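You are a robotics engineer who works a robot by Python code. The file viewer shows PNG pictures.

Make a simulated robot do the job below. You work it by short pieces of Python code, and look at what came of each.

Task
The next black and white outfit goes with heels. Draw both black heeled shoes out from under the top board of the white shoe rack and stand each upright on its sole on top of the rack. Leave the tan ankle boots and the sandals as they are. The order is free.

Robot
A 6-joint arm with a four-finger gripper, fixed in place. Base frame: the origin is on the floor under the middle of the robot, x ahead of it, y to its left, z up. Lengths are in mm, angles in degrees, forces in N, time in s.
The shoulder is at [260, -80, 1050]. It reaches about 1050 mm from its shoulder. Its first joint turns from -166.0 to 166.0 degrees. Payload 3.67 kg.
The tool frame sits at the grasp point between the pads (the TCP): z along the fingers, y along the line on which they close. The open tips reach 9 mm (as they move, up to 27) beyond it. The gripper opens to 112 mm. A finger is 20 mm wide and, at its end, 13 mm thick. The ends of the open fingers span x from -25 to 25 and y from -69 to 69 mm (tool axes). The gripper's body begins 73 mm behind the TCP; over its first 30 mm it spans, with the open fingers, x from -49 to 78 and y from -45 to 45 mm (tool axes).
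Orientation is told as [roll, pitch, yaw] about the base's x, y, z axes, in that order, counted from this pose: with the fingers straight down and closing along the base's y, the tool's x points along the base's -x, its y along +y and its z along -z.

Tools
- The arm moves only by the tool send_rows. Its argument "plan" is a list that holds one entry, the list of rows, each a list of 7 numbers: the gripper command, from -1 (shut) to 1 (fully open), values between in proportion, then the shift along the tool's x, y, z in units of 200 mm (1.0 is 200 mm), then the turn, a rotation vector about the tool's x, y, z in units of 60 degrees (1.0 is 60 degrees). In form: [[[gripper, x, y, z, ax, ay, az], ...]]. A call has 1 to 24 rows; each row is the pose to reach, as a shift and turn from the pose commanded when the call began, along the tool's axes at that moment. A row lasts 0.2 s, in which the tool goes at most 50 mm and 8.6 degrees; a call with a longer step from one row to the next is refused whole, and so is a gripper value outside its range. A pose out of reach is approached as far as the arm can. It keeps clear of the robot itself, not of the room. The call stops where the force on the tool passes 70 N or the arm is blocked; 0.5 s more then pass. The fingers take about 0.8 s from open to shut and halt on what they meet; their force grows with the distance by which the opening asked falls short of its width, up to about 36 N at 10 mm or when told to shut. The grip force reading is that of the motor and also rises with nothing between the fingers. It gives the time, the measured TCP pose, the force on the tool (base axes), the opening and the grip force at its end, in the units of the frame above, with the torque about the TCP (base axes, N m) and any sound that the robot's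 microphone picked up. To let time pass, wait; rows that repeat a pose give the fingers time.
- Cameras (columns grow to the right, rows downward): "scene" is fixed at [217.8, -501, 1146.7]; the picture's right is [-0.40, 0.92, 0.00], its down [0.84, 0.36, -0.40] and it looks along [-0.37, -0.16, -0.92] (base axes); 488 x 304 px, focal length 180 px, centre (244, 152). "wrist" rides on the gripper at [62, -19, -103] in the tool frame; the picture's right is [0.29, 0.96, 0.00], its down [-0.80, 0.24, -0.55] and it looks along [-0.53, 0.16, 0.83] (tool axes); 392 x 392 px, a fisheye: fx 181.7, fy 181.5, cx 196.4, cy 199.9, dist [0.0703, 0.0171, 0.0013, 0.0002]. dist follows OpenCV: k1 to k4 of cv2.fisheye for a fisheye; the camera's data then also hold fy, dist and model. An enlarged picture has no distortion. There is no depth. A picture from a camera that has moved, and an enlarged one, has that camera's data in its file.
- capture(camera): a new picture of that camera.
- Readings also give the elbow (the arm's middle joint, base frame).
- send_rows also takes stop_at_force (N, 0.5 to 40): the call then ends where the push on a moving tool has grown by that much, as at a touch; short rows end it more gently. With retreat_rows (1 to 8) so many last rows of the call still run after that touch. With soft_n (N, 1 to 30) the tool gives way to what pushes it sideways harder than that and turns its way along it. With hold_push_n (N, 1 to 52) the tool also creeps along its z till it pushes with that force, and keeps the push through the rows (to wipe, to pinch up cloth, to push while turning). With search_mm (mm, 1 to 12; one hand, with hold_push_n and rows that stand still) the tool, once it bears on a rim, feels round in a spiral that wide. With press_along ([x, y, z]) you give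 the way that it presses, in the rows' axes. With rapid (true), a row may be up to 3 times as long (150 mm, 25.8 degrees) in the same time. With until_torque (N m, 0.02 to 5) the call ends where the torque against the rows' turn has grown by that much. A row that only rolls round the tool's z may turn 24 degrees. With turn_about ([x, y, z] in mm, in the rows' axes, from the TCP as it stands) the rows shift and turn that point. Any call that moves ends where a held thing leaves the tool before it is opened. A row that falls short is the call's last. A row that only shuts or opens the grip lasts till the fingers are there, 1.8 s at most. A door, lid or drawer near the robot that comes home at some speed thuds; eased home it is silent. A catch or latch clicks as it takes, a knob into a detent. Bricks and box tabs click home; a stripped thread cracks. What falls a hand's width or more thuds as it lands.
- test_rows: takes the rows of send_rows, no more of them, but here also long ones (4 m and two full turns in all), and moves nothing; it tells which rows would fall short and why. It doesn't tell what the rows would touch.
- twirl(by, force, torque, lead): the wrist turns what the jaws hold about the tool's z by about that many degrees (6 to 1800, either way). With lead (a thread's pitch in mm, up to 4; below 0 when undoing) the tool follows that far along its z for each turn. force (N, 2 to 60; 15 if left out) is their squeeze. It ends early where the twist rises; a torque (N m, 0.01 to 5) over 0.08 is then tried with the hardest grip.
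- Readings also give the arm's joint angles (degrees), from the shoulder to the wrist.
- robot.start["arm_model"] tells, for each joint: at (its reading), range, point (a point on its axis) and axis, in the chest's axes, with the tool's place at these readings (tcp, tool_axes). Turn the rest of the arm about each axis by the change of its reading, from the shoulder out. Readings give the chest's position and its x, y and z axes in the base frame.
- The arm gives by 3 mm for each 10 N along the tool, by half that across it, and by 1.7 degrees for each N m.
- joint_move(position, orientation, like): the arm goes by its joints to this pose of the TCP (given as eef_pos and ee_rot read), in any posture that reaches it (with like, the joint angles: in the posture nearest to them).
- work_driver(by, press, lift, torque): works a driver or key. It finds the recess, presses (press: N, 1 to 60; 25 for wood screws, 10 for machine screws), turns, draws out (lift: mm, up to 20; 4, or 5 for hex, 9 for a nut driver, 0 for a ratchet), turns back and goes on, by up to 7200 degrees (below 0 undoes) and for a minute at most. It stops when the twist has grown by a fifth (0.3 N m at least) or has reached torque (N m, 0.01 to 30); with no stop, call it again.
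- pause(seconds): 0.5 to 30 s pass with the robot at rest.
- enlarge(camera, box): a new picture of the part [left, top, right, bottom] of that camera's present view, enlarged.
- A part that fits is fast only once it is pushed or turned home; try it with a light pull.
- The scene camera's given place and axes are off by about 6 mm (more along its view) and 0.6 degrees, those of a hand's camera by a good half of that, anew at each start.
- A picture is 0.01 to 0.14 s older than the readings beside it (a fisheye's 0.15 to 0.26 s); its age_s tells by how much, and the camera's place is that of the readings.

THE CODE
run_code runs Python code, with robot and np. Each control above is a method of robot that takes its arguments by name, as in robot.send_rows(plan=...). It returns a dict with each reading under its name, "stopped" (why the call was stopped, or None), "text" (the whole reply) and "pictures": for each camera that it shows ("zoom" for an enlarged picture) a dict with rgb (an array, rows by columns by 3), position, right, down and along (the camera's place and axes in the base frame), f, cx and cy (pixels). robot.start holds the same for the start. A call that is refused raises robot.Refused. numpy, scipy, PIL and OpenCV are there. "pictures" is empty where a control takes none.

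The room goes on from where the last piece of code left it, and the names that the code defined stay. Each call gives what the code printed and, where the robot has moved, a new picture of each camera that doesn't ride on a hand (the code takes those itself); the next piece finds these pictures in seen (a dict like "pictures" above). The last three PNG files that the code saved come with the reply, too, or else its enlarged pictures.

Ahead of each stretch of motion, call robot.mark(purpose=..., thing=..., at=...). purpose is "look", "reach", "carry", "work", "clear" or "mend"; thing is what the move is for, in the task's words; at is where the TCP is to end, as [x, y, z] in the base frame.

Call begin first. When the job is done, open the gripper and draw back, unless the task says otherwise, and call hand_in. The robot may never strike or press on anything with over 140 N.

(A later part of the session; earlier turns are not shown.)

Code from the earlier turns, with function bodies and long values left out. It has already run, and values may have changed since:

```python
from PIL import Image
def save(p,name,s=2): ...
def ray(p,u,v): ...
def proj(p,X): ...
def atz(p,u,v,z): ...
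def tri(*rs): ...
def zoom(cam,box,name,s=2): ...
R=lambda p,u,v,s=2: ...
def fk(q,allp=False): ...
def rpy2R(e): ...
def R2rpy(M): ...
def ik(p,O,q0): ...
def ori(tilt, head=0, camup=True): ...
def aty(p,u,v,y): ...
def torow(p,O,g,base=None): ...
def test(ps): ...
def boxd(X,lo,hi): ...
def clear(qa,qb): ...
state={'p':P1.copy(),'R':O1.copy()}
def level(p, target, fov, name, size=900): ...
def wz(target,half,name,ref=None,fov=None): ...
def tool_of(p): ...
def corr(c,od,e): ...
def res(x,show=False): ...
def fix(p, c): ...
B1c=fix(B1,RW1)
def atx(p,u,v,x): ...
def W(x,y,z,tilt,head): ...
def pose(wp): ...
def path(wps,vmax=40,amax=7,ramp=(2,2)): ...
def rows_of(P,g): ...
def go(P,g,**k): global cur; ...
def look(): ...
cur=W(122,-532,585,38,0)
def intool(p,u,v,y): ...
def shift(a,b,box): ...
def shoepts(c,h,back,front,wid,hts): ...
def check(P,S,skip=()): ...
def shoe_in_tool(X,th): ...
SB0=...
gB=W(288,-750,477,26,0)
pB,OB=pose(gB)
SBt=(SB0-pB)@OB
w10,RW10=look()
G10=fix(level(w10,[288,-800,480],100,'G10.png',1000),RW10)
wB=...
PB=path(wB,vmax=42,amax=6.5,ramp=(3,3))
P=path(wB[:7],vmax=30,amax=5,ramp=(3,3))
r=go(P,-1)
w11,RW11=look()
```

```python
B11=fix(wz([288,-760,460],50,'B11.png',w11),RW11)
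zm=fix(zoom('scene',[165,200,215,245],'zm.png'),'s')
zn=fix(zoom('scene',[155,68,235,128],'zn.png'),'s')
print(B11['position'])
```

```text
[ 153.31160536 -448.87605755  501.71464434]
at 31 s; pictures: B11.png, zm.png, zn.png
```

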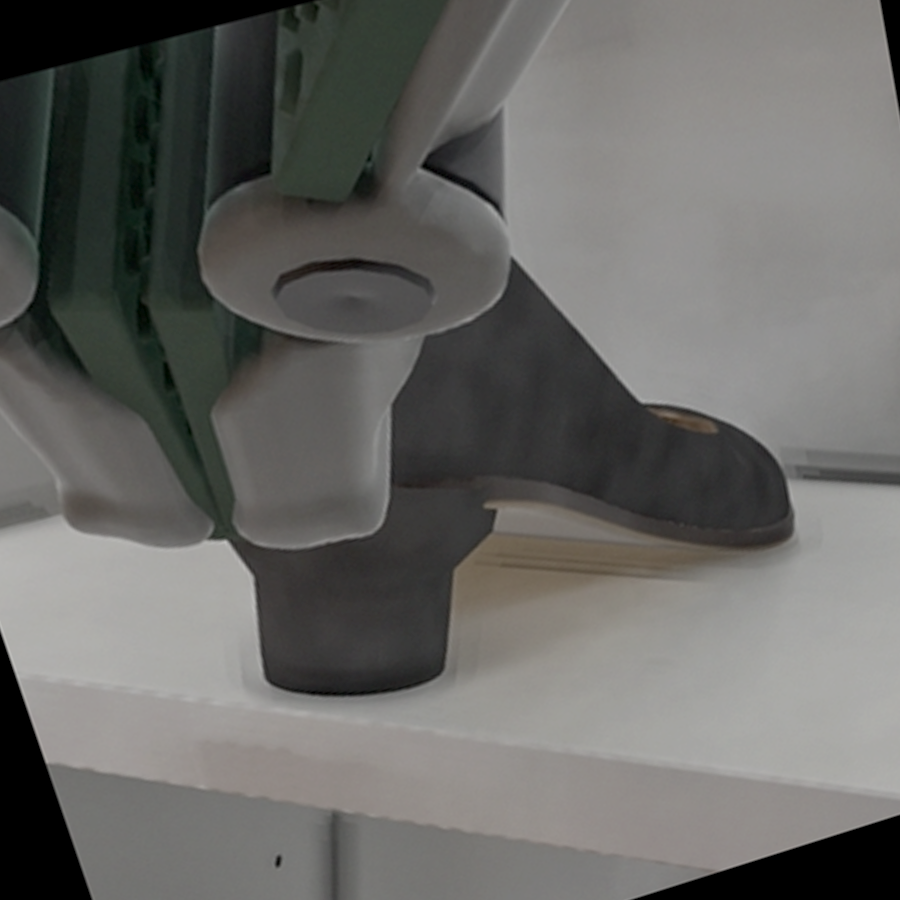

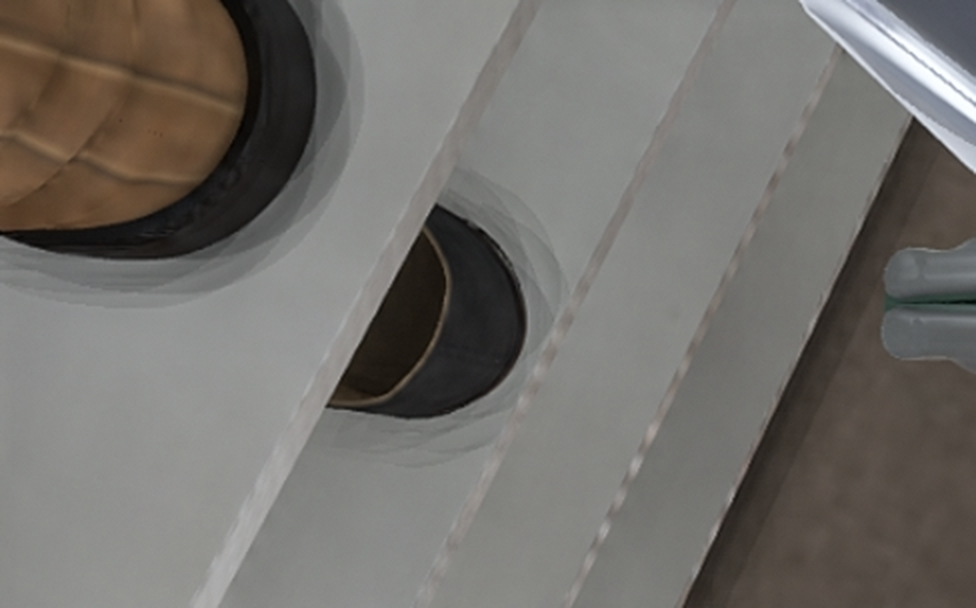

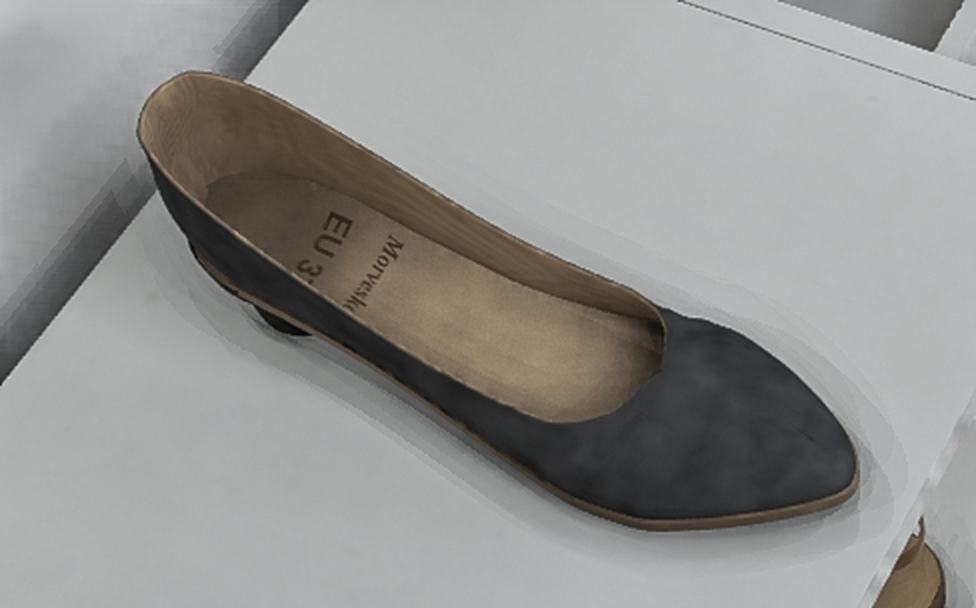

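```python
print('heel block now',[atz(B11,u,v,426).round() for u,v in [(266,682),(350,694),(445,672)]])
print('ball now',[atz(B11,u,v,427).round() for u,v in [(790,540)]], 'before',atz(B1c,750,598,427).round())
print('scene now, welt',[atz(zm,u/2,v/2,464).round() for u,v in [(470,220),(510,265),(526,320),(505,375),(440,416)]])
print('scene now, top',[atz(zm,u/2,v/2,514).round() for u,v in [(426,228),(450,285),(430,345),(385,398),(340,404)]])
print('shelf edge',[aty(B11,u,v,-675).round(1) for u,v in [(30,675),(880,792)]])
print('heel in grip',aty(G10,468,748,-703).round(1),aty(G10,394,715,-718).round(1),aty(G10,541,715,-718).round(1))
Z=fix(level(w10,[288,-760,470],58,None,1100),RW10)
im=(255*(Z['rgb']/255.)**0.7).astype(np.uint8);Image.fromarray(im).save('Z.png')
```

```text
heel block now [array([ 292., -691.,  426.]), array([ 276., -691.,  426.]), array([ 267., -710.,  426.])]
ball now [array([ 238., -859.,  427.])] before [ 248. -893.  427.]
scene now, welt [array([ 261., -700.,  464.]), array([ 267., -685.,  464.]), array([ 277., -674.,  464.]), array([ 291., -672.,  464.]), array([ 306., -683.,  464.])]
scene now, top [array([ 264., -695.,  514.]), array([ 273., -683.,  514.]), array([ 287., -680.,  514.]), array([ 302., -684.,  514.]), array([ 307., -693.,  514.])]
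shelf edge [array([ 328.7, -675. ,  427.1]), array([ 186.6, -675. ,  426.5])]
heel in grip [ 281.6 -703.   430.1] [ 299.6 -718.   428.2] [ 269.9 -718.   429.7]
at 31 s; pictures: Z.png
```

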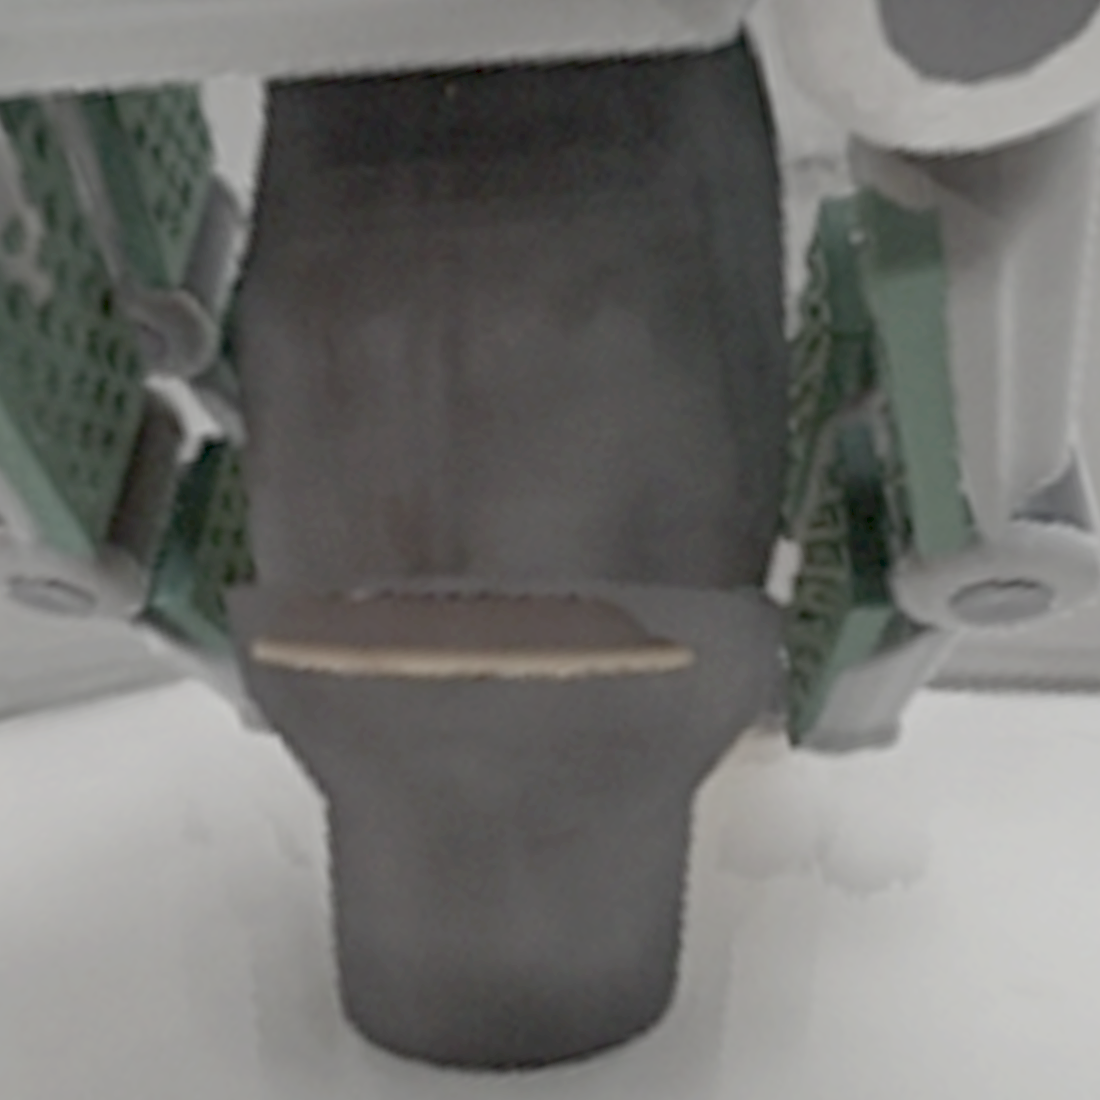

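```python
robot.mark(purpose='mend',thing='second black heeled shoe',at=[286,-710,483])
cur=W(218,-548.6,513.2,26.6,23.2)
P=path([cur,W(262,-585,497,23,9),W(288,-632,486,20,-2)],vmax=35,amax=6,ramp=(1,2));print(len(P))
r=go(P,0.6)
w12,RW12=look()
B12=fix(wz([286,-740,470],70,'B12.png',w12),RW12)
G12=fix(level(w12,[286,-800,480],100,'G12.png',1000),RW12)
zo=fix(zoom('scene',[165,195,225,245],'zo.png'),'s')
```

```text
6
clock: 32.2
eef_pos: [288.8, -630.8, 485.1]
ee_rot: [0.0, -69.9, -91.7]
force: [0.6, 0.3, 0.0]
torque: [-0.02, -0.03, 0.04]
opening: 89.8
grip_force: 0.1
joint angles: [72.5, 100.3, 0.0, 95.9, 18.0, -85.4, 5.3]
elbow: [379.7, -469.8, 932.8]
joints allow a turn about the tool's z of: [160.0, -170.0]
chest position: [260.5, -2.2, 1049.3]
chest axes: [[1.0, 0.0001, -0.0012], [-0.0001, 1.0, 0.002], [0.0012, -0.002, 1.0]]
at 32 s; pictures: scene, B12.png, G12.png, zo.png
```

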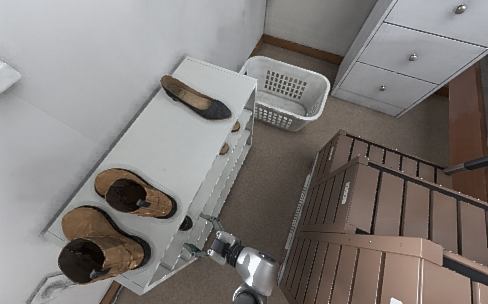

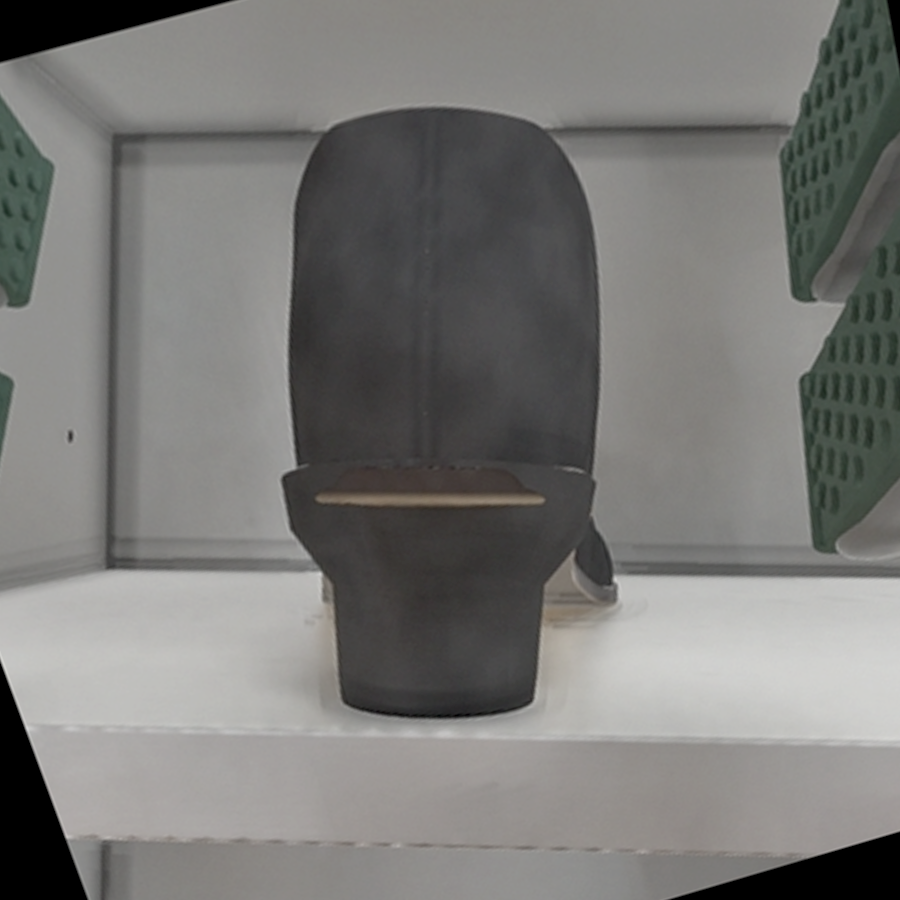

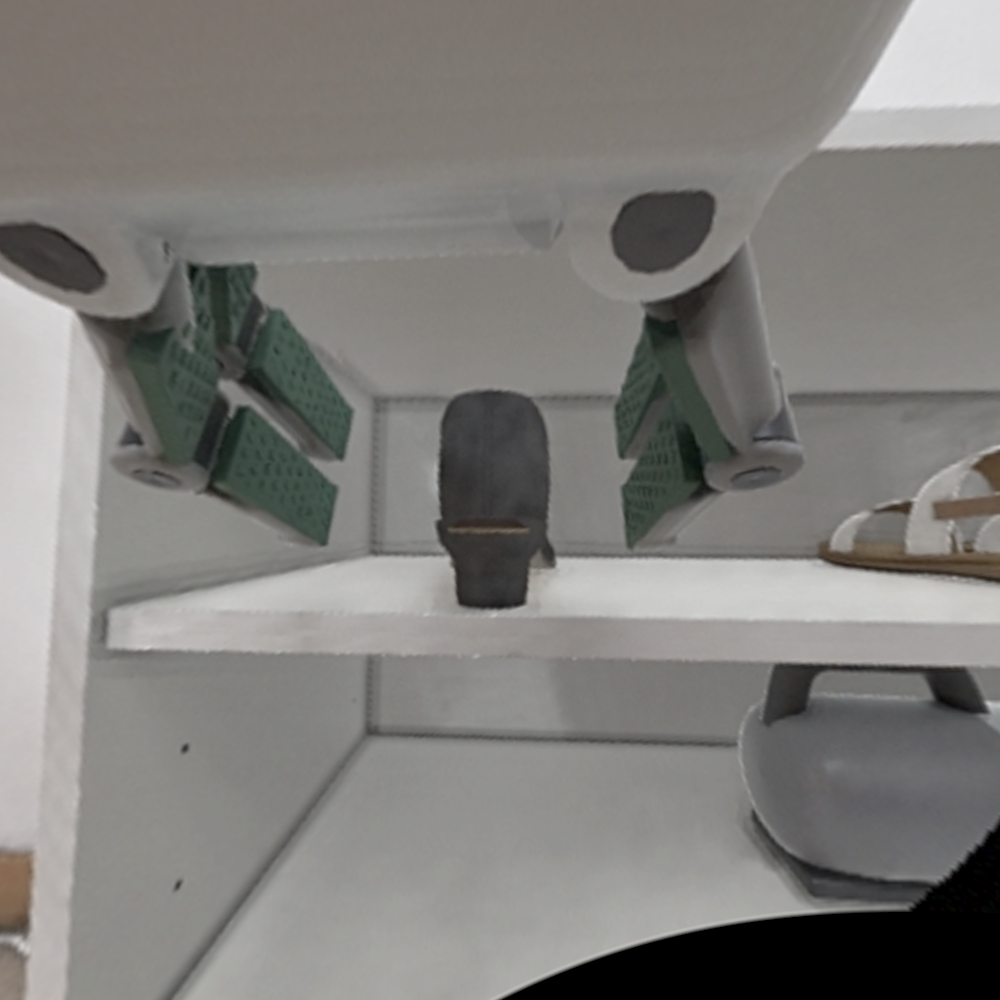

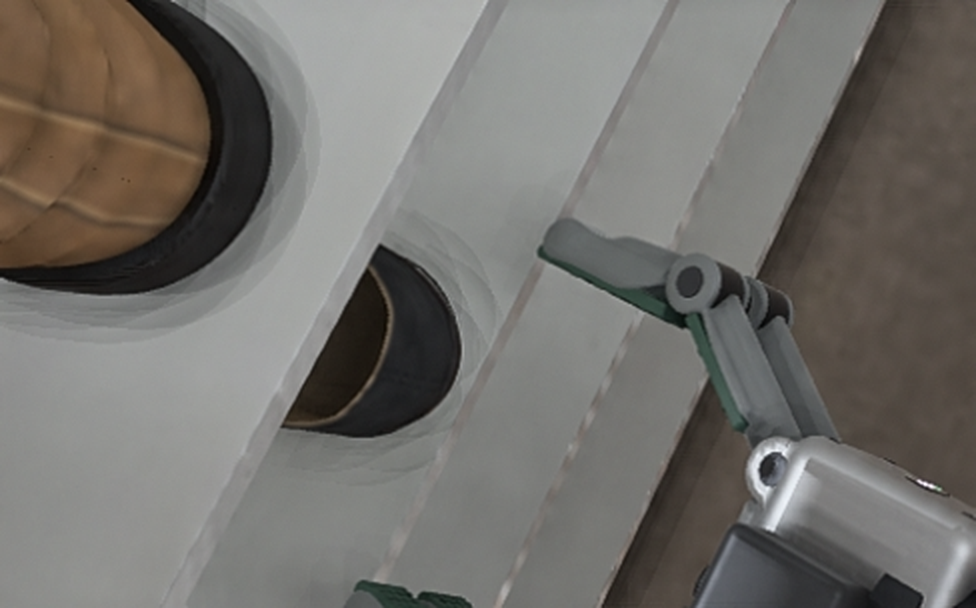

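```python
print(B12['position'])
print('seam top',tri(ray(B12,433,107),R(zm,438,332)))
print('counter',[aty(B12,u,v,-706).round(1) for u,v in [(289,350),(600,350)]])
print('heel',[aty(B12,u,v,-696).round(1) for u,v in [(342,700),(535,700)]])
print('ball',[[aty(B12,u,595,y).round(1) for u in (322,617)] for y in (-835,-850)])
print('shelf',aty(B12,450,736,-675).round(1))
```

```text
[ 272.51777235 -514.98569866  461.36516113]
seam top (array([ 284.1, -679.5,  515.3]), [0.5, 0.5])
counter [array([ 310.3, -706. ,  483.7]), array([ 258.9, -706. ,  483.7])]
heel [array([ 299.4, -696. ,  428. ]), array([ 269.5, -696. ,  428.5])]
ball [[array([ 325.8, -835. ,  431. ]), array([ 245. , -835. ,  431.9])], [array([ 328.3, -850. ,  429.6]), array([ 243.7, -850. ,  430.5])]]
shelf [ 281.4 -675.   427.2]
at 32 s; pictures: none, as the robot has not moved
```

```python
gB=W(286,-711,484,20,0)
P=path([cur,W(286.5,-675,484.5,20,-0.5),gB],vmax=28,ramp=(1,2))
r=go(P,np.linspace(0.6,0.45,len(P)))
if not r['stopped'] and np.linalg.norm(r['force'])<4:
    r=go(np.array([cur]),-1)
w13,RW13=look()
Z13=fix(wz([286,-720,475],85,'Z13.png',w13),RW13)
zp=fix(zoom('scene',[165,195,225,245],'zp.png'),'s')
```

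```text
clock: 33.5
eef_pos: [288.2, -709.6, 484.1]
ee_rot: [-0.6, -70.2, -89.1]
force: [1.0, 0.4, -0.4]
torque: [0.02, -0.02, 0.02]
opening: 81.2
grip_force: 0.1
joint angles: [76.6, 99.0, 0.0, 86.4, 12.8, -75.5, 1.1]
elbow: [353.0, -480.5, 944.8]
joints allow a turn about the tool's z of: [170.0, -170.0]
chest position: [260.5, -2.4, 1049.3]
chest axes: [[1.0, 0.0, -0.0011], [0.0, 1.0, 0.0021], [0.0011, -0.0021, 1.0]]
clock: 34.7
eef_pos: [288.8, -709.6, 484.6]
ee_rot: [-0.7, -70.0, -89.2]
force: [-0.1, -1.1, 2.3]
mean force: [-0.05, -0.14, 1.73]
torque: [-0.07, -0.01, 0.05]
opening: 55.2
grip_force: 35.2
joint angles: [76.6, 98.9, 0.0, 86.5, 12.8, -75.5, 1.1]
elbow: [356.0, -480.8, 944.9]
joints allow a turn about the tool's z of: [170.0, -170.0]
chest position: [260.5, -2.3, 1049.4]
chest axes: [[1.0, 0.0, -0.0011], [0.0, 1.0, 0.002], [0.0011, -0.002, 1.0]]
at 35 s; pictures: scene, Z13.png, zp.png
```

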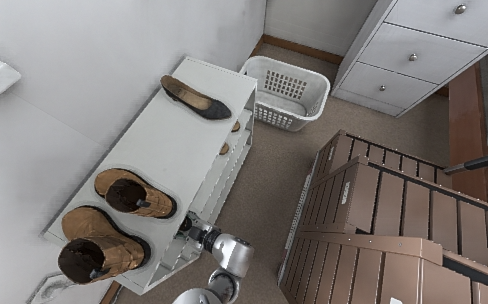

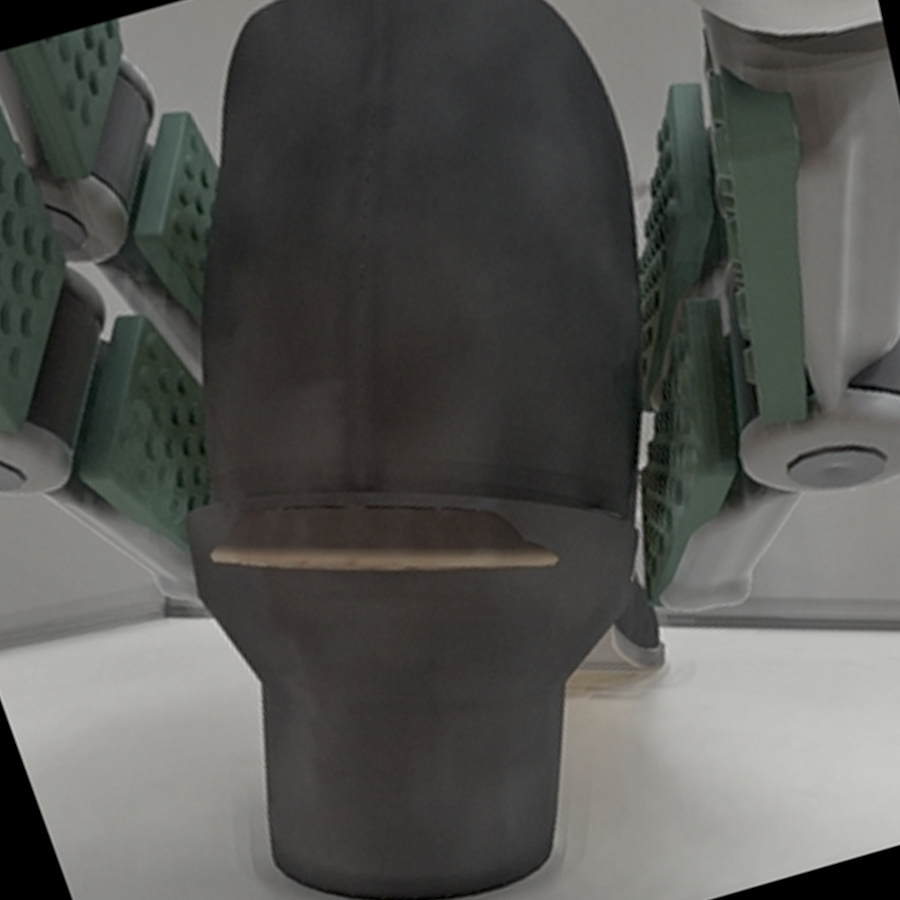

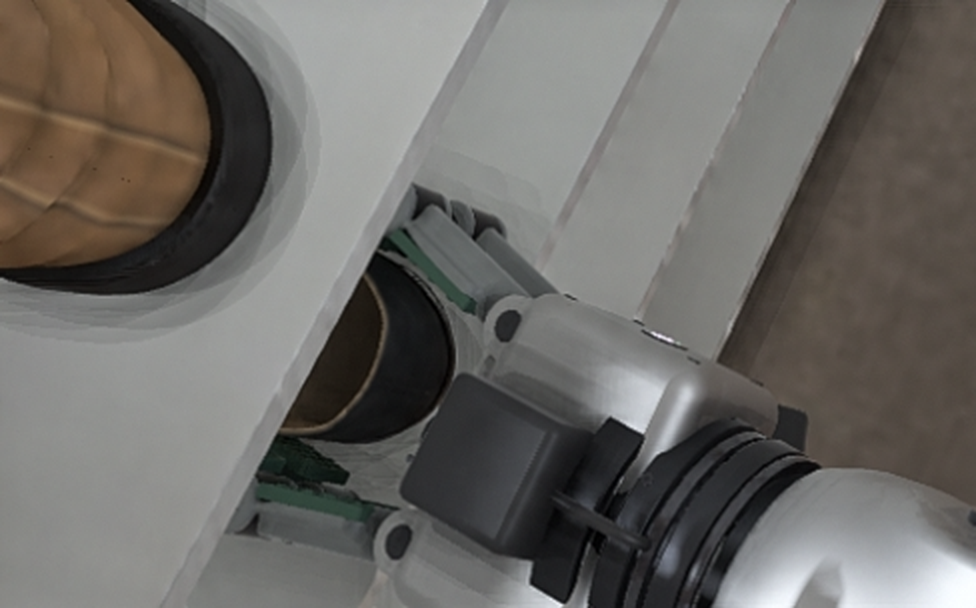

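```python
P=path([cur,W(286,-711,498,20,0)],vmax=5,ramp=(1,1));print(len(P))
r=go(P,-1)
w14,RW14=look()
Image.fromarray(np.hstack([w13['rgb'],w14['rgb']])[::-1,::-1]).resize((1568,784),Image.LANCZOS).save('cmp.png')
Z14=fix(wz([286,-720,485],85,'Z14.png',w14),RW14)
```

```text
4
clock: 35.8
eef_pos: [286.7, -710.2, 498.0]
ee_rot: [-0.2, -69.8, -89.6]
force: [0.5, 0.1, -2.1]
torque: [0.17, 0.0, 0.02]
opening: 55.2
grip_force: 35.3
joint angles: [76.8, 97.0, 0.0, 88.9, 12.5, -75.6, 1.3]
elbow: [357.6, -485.5, 959.0]
joints allow a turn about the tool's z of: [170.0, -170.0]
chest position: [260.5, -2.5, 1049.3]
chest axes: [[1.0, 0.0, -0.0012], [0.0, 1.0, 0.0022], [0.0012, -0.0022, 1.0]]
at 36 s; pictures: scene, cmp.png, Z14.png
```

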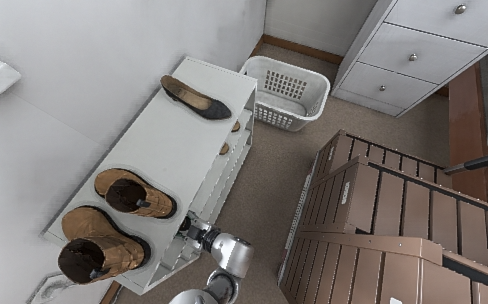

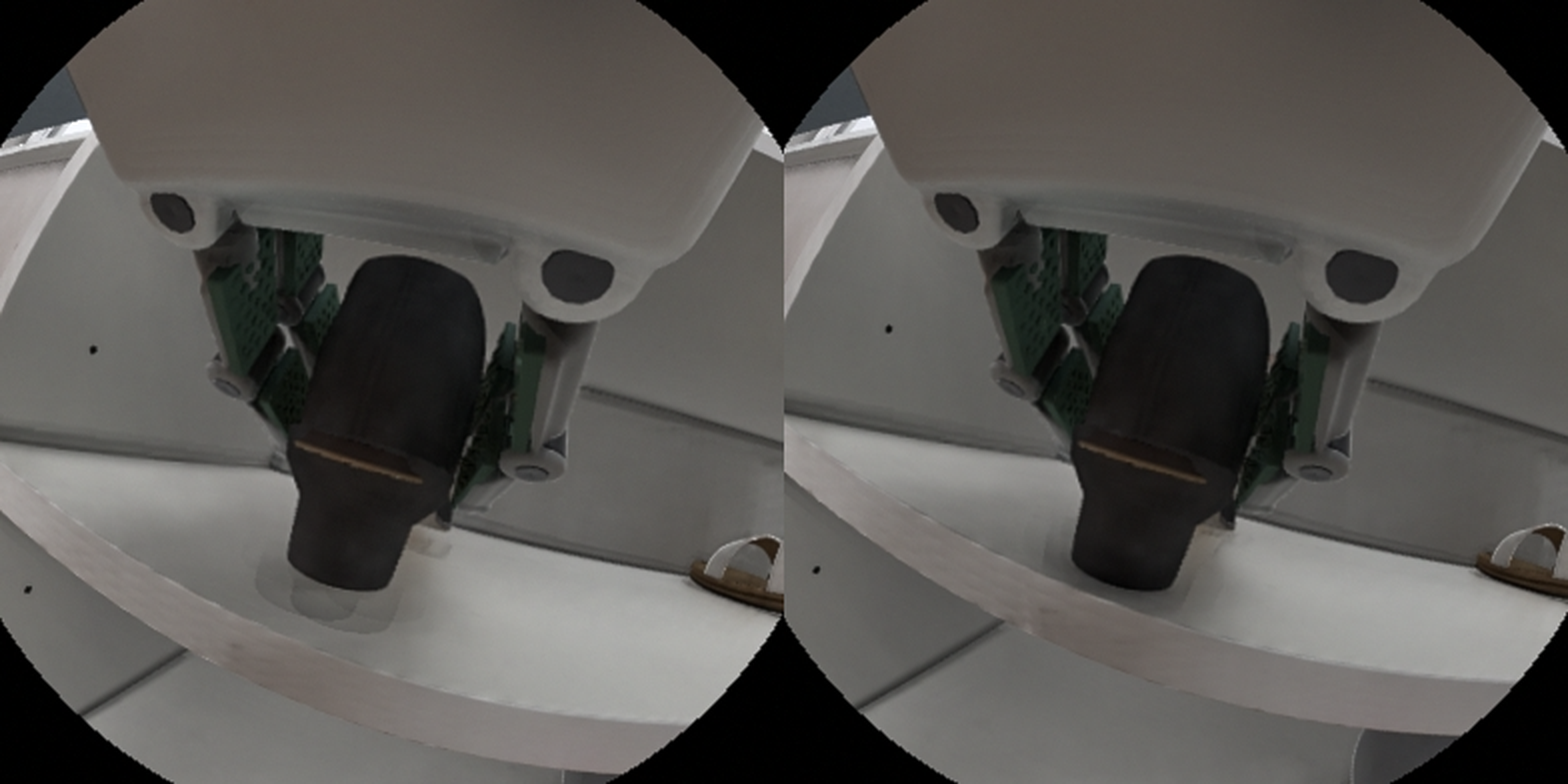

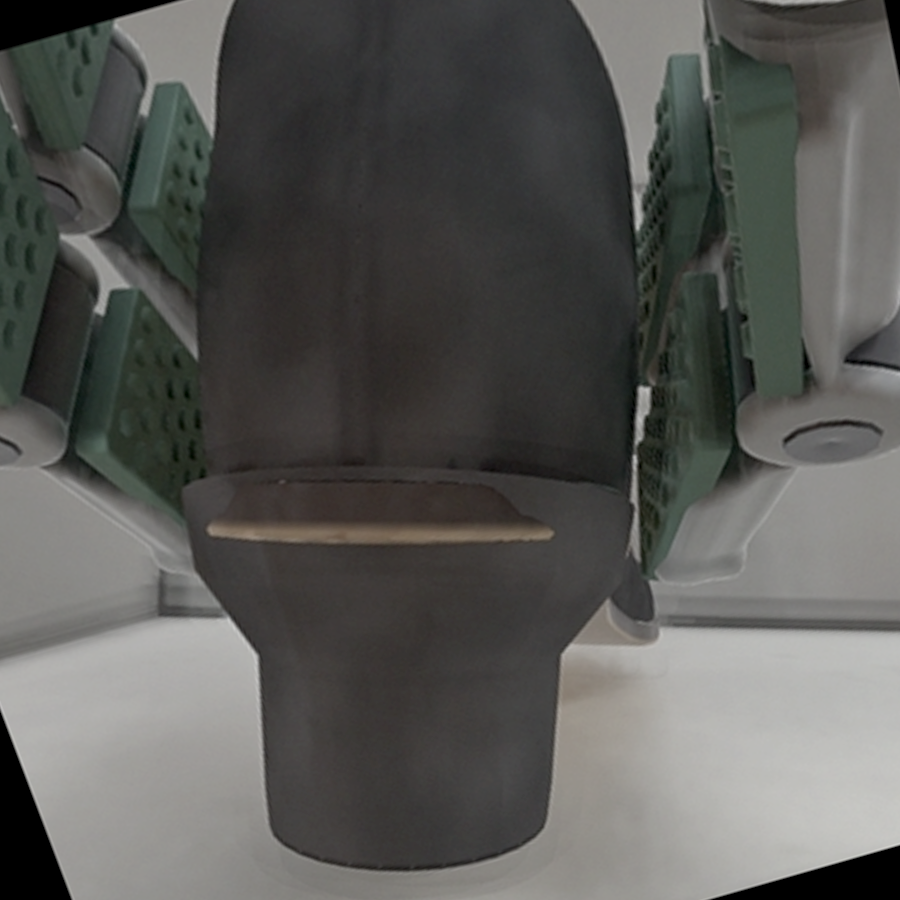

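```python
SB0b=SB0+np.array([-2,21,0]);pB,OB=pose(W(286,-710,484.5,20,0));SBt=(SB0b-pB)@OB
wB=[W(284,-650,504,20,1),W(255,-580,512,20,14),W(195,-525,522,21,31),W(115,-495,545,22,46),W(55,-490,630,22,48),W(22,-503,718,22,40),W(30,-590,730,21,18),W(48,-690,712,20,3),W(52,-728,695,20,0)]
PB=path(wB,vmax=26,amax=4.2,ramp=(4,4));print(len(PB));check(PB,SBt,skip=('B',))
test([pose(x) for x in wB])
robot.mark(purpose='carry',thing='second black heeled shoe',at=[52,-730,677])
r=go(path([cur,W(286,-685,502,20,0),wB[0]],vmax=18,ramp=(3,2)),-1)
w15,RW15=look()
heelbox=[165,110,245,170]
print(shift(w14,w15,heelbox))
Image.fromarray(np.hstack([w14['rgb'],w15['rgb']])[::-1,::-1]).resize((1568,784),Image.LANCZOS).save('cmp.png')
```

```text
34
shoe {'top': (16, 33), 'shelf': (18, 0), 'boots': (45, 19), 'sandals': (125, 33), 'body1': (211, 16), 'body2': (214, 14), 'A': (55, 33)}
hand {'top': (45, 33), 'shelf': (50, 0), 'boots': (86, 33), 'sandals': (149, 13), 'body1': (14, 9), 'body2': (18, 7), 'A': (35, 33)}
every row is in reach
clock: 37.4
eef_pos: [285.2, -647.8, 503.1]
ee_rot: [0.3, -69.9, -89.3]
force: [-0.1, 0.5, -2.9]
torque: [0.15, -0.06, 0.0]
opening: 55.2
grip_force: 36.0
joint angles: [75.5, 97.4, 0.0, 98.0, 12.7, -85.0, 3.8]
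elbow: [361.1, -479.8, 955.7]
joints allow a turn about the tool's z of: [160.0, -170.0]
chest position: [260.5, -2.4, 1049.3]
chest axes: [[1.0, 0.0, -0.0012], [0.0, 1.0, 0.0021], [0.0012, -0.0021, 1.0]]
(array([0.06, 0.2 ], dtype=float32), 0.994)
at 37 s; pictures: scene, cmp.png
```

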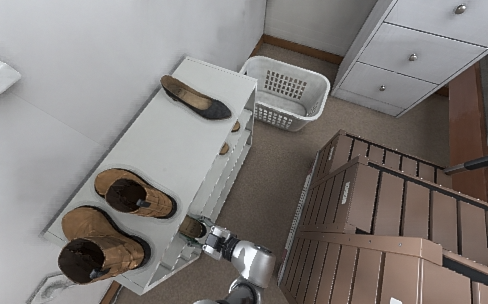

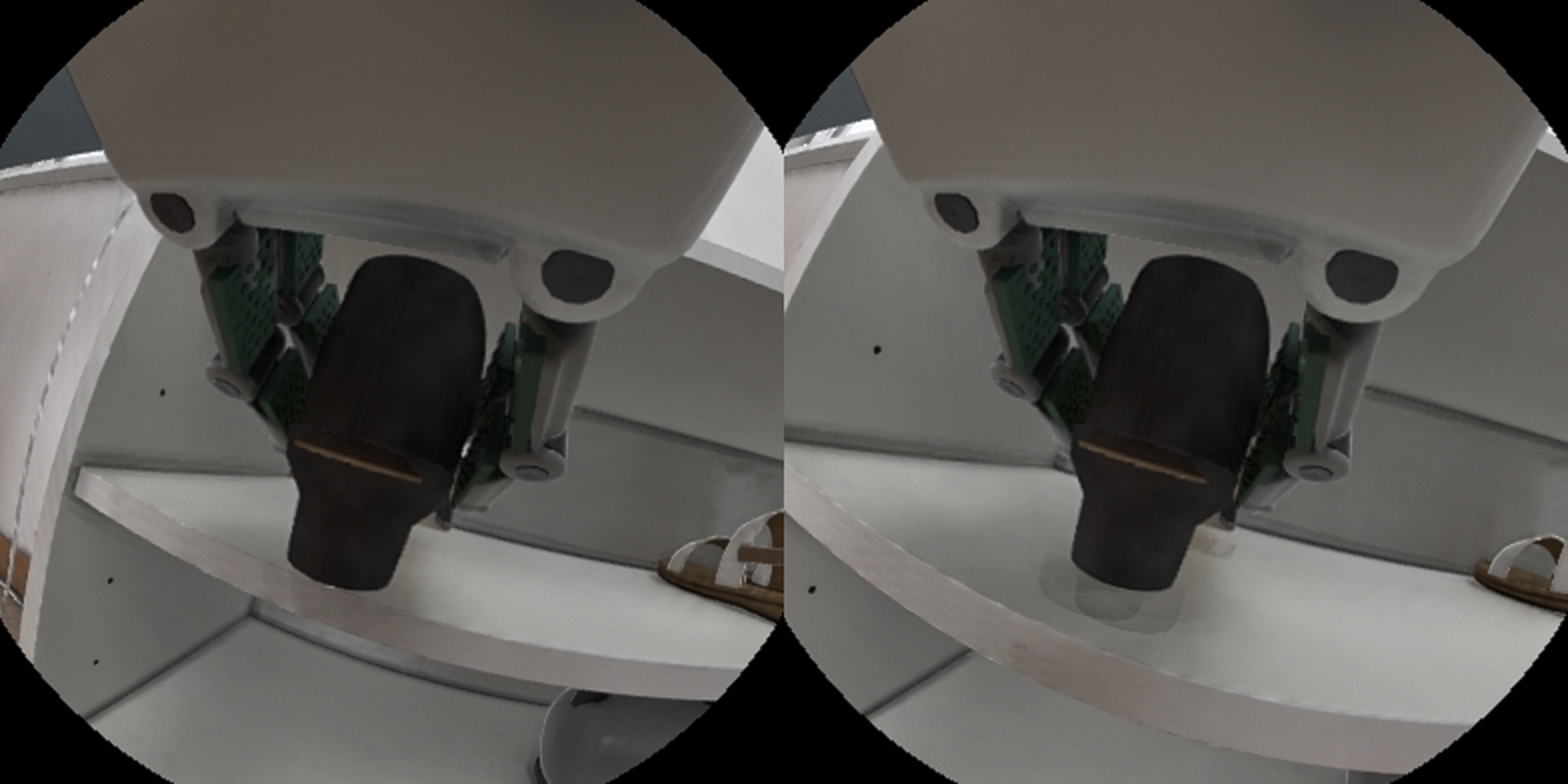

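```python
wB=[cur,W(250,-588,512,20,17),W(182,-535,522,21,35),W(108,-503,545,22,48),W(52,-496,630,22,49),W(20,-505,720,22,41)]
P=path(wB,vmax=25,amax=4.2,ramp=(4,3));print(len(P));check(P,SBt,skip=('B',))
assert len(P)<=24
t=robot.test_rows(plan=[rows_of(P,-1)])['text'];print(t);assert 'every row' in t
r=go(P,-1)
w16,RW16=look()
Image.fromarray(np.hstack([w15['rgb'],w16['rgb']])[::-1,::-1]).resize((1568,784),Image.LANCZOS).save('cmp.png')
```

```text
24
shoe {'top': (19, 20), 'shelf': (18, 0), 'boots': (42, 21), 'sandals': (132, 17), 'body1': (217, 18), 'body2': (221, 15), 'A': (130, 23)}
hand {'top': (77, 0), 'shelf': (50, 0), 'boots': (99, 0), 'sandals': (140, 14), 'body1': (32, 10), 'body2': (35, 8), 'A': (135, 22)}
every row is in reach
clock: 42.8
eef_pos: [20.2, -505.4, 720.0]
ee_rot: [-0.1, -68.1, -48.5]
force: [0.5, -0.9, -2.2]
torque: [0.13, 0.12, 0.04]
opening: 55.2
grip_force: 35.6
joint angles: [146.9, 64.5, 0.0, 122.1, -95.7, -67.2, -7.2]
elbow: [-76.5, -298.2, 1194.7]
joints allow a turn about the tool's z of: [180.0, -160.0]
chest position: [260.2, -2.8, 1047.8]
chest axes: [[1.0, 0.0, -0.0004], [0.0, 1.0, 0.0015], [0.0004, -0.0015, 1.0]]
at 43 s; pictures: scene, cmp.png
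```

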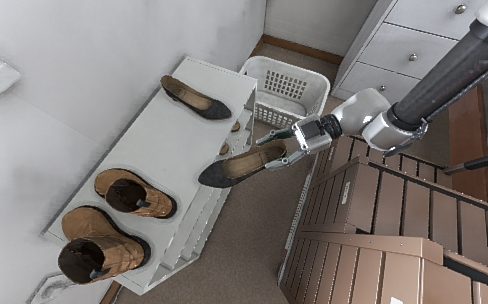

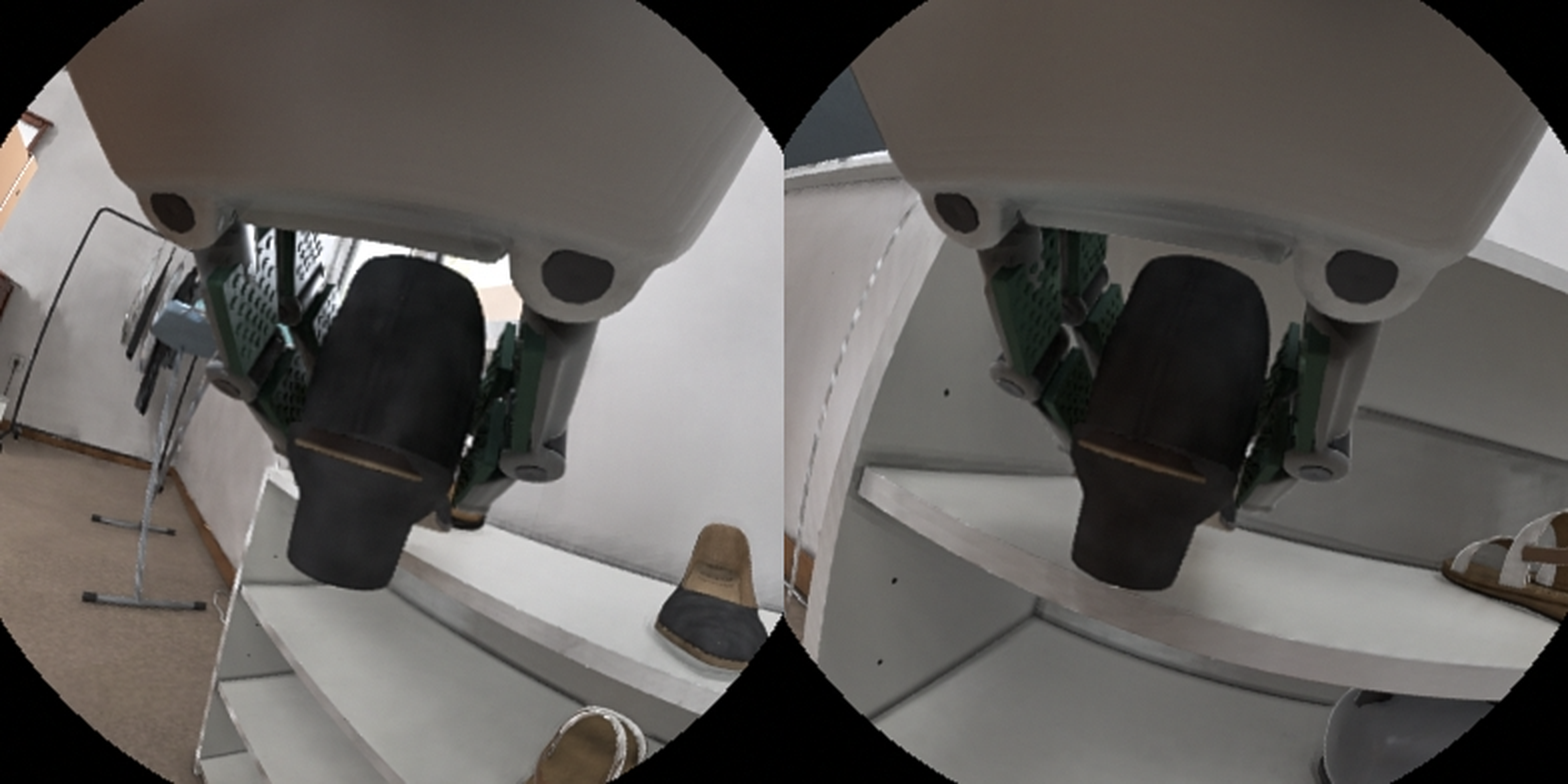

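```python
P=path([cur,W(28,-590,728,21,19),W(47,-690,712,20,3),W(52,-731,690,20,0)],vmax=26,amax=4.4,ramp=(3,2));print(len(P));check(P,SBt,skip=('B','shelf'))
r=go(P,-1)
if not r['stopped'] and r['opening']>50:
    r=go(path([cur,W(52,-732,674.5,20,0)],vmax=5,ramp=(0,1)),-1,stop_at_force=5)
w17,RW17=look()
Image.fromarray(np.hstack([w13['rgb'],w17['rgb']])[::-1,::-1]).resize((1568,784),Image.LANCZOS).save('cmp.png')
```

```text
14
shoe {'top': (11, 13), 'boots': (45, 0), 'sandals': (120, 13), 'body1': (232, 0), 'body2': (247, 0), 'A': (55, 13)}
hand {'top': (40, 13), 'boots': (86, 13), 'sandals': (149, 13), 'body1': (153, 0), 'body2': (138, 8), 'A': (34, 12)}
clock: 46.0
eef_pos: [54.0, -732.2, 688.4]
ee_rot: [0.8, -69.8, -90.2]
force: [0.0, -0.4, -2.3]
torque: [0.15, 0.03, 0.04]
opening: 55.2
grip_force: 36.1
joint angles: [108.1, 71.1, 0.0, 109.7, -18.4, -70.7, 0.1]
elbow: [131.0, -474.5, 1151.7]
joints allow a turn about the tool's z of: [170.0, -170.0]
chest position: [261.9, -2.9, 1048.5]
chest axes: [[1.0, 0.0001, -0.0008], [-0.0001, 1.0, 0.0023], [0.0008, -0.0023, 1.0]]
clock: 47.8
eef_pos: [54.0, -731.8, 676.0]
ee_rot: [-0.6, -70.7, -89.0]
force: [-0.7, -0.2, -0.3]
torque: [-0.08, 0.08, -0.06]
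opening: 55.2
grip_force: 36.0
joint angles: [108.0, 73.1, 0.0, 108.2, -18.1, -71.9, -0.6]
elbow: [130.3, -477.7, 1135.2]
joints allow a turn about the tool's z of: [170.0, -170.0]
chest position: [261.9, -2.8, 1048.5]
chest axes: [[1.0, 0.0, -0.0008], [0.0, 1.0, 0.0022], [0.0008, -0.0022, 1.0]]
stopped in row 4: the force on the tool changed by as much as was asked; the commanded pose now lies on the row's line, as far along as the tool got
at 48 s; pictures: scene, cmp.png
```

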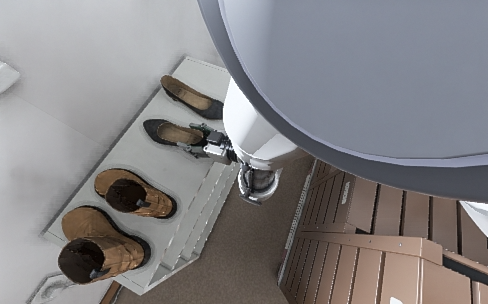

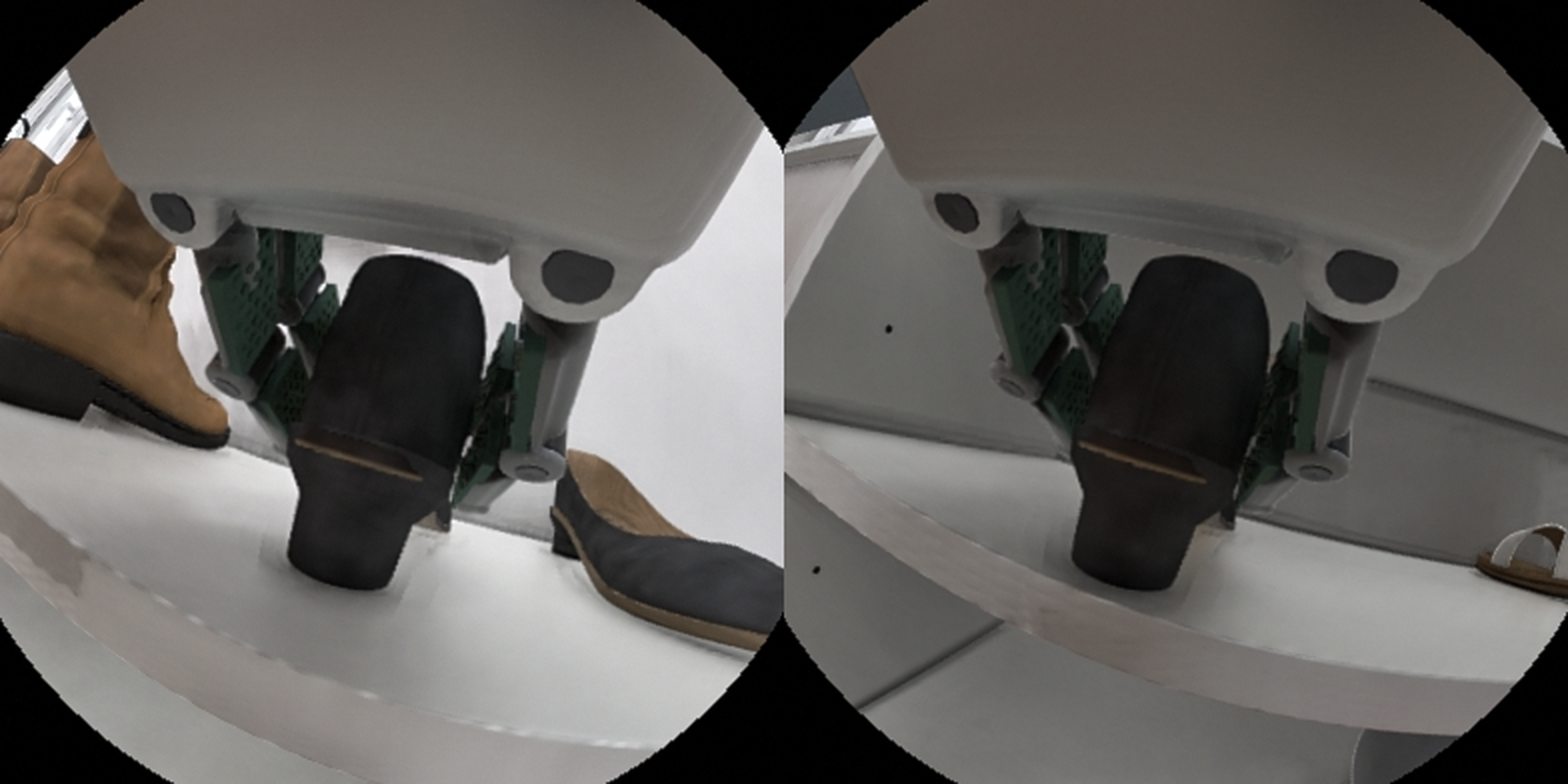

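```python
cur=W(52,-732,676,20,0);state['p'],state['R']=pose(cur)
robot.mark(purpose='clear',thing='second black heeled shoe',at=[0,-560,740])
r=go(np.array([cur]),0.7)
P=path([cur,W(52,-645,695,21,1),W(0,-560,740,28,14)],vmax=40,amax=6,ramp=(2,2))
r=go(P,1)
w18,RW18=look()
F=level(w18,[40,-800,600],105,'F.png',1100)
zq=fix(zoom('scene',[40,50,270,290],'zq.png'),'s')
zr=fix(zoom('scene',[130,65,250,160],'zr.png'),'s')
```

```text
clock: 48.8
eef_pos: [54.1, -731.6, 675.6]
ee_rot: [0.0, -69.8, -89.7]
force: [0.1, -0.2, 0.1]
mean force: [-0.36, 0.17, 0.08]
torque: [0.0, -0.01, -0.01]
opening: 94.7
grip_force: 0.0
joint angles: [108.0, 72.8, 0.0, 108.3, -18.2, -71.0, -0.3]
elbow: [132.0, -476.2, 1137.7]
joints allow a turn about the tool's z of: [170.0, -170.0]
chest position: [261.9, -2.7, 1048.5]
chest axes: [[1.0, 0.0, -0.0008], [0.0, 1.0, 0.0021], [0.0008, -0.0021, 1.0]]
clock: 50.9
eef_pos: [2.5, -559.7, 741.6]
ee_rot: [-0.2, -62.4, -75.9]
force: [-0.8, -0.5, 0.0]
torque: [0.01, 0.0, -0.03]
opening: 111.4
grip_force: 0.2
joint angles: [132.6, 58.4, 0.0, 131.6, -52.9, -68.3, -9.0]
elbow: [1.6, -362.6, 1237.1]
joints allow a turn about the tool's z of: [180.0, -160.0]
chest position: [260.3, -1.3, 1048.1]
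chest axes: [[1.0, 0.0, -0.0006], [0.0, 1.0, 0.0016], [0.0006, -0.0016, 1.0]]
at 51 s; pictures: scene, F.png, zq.png, zr.png
```

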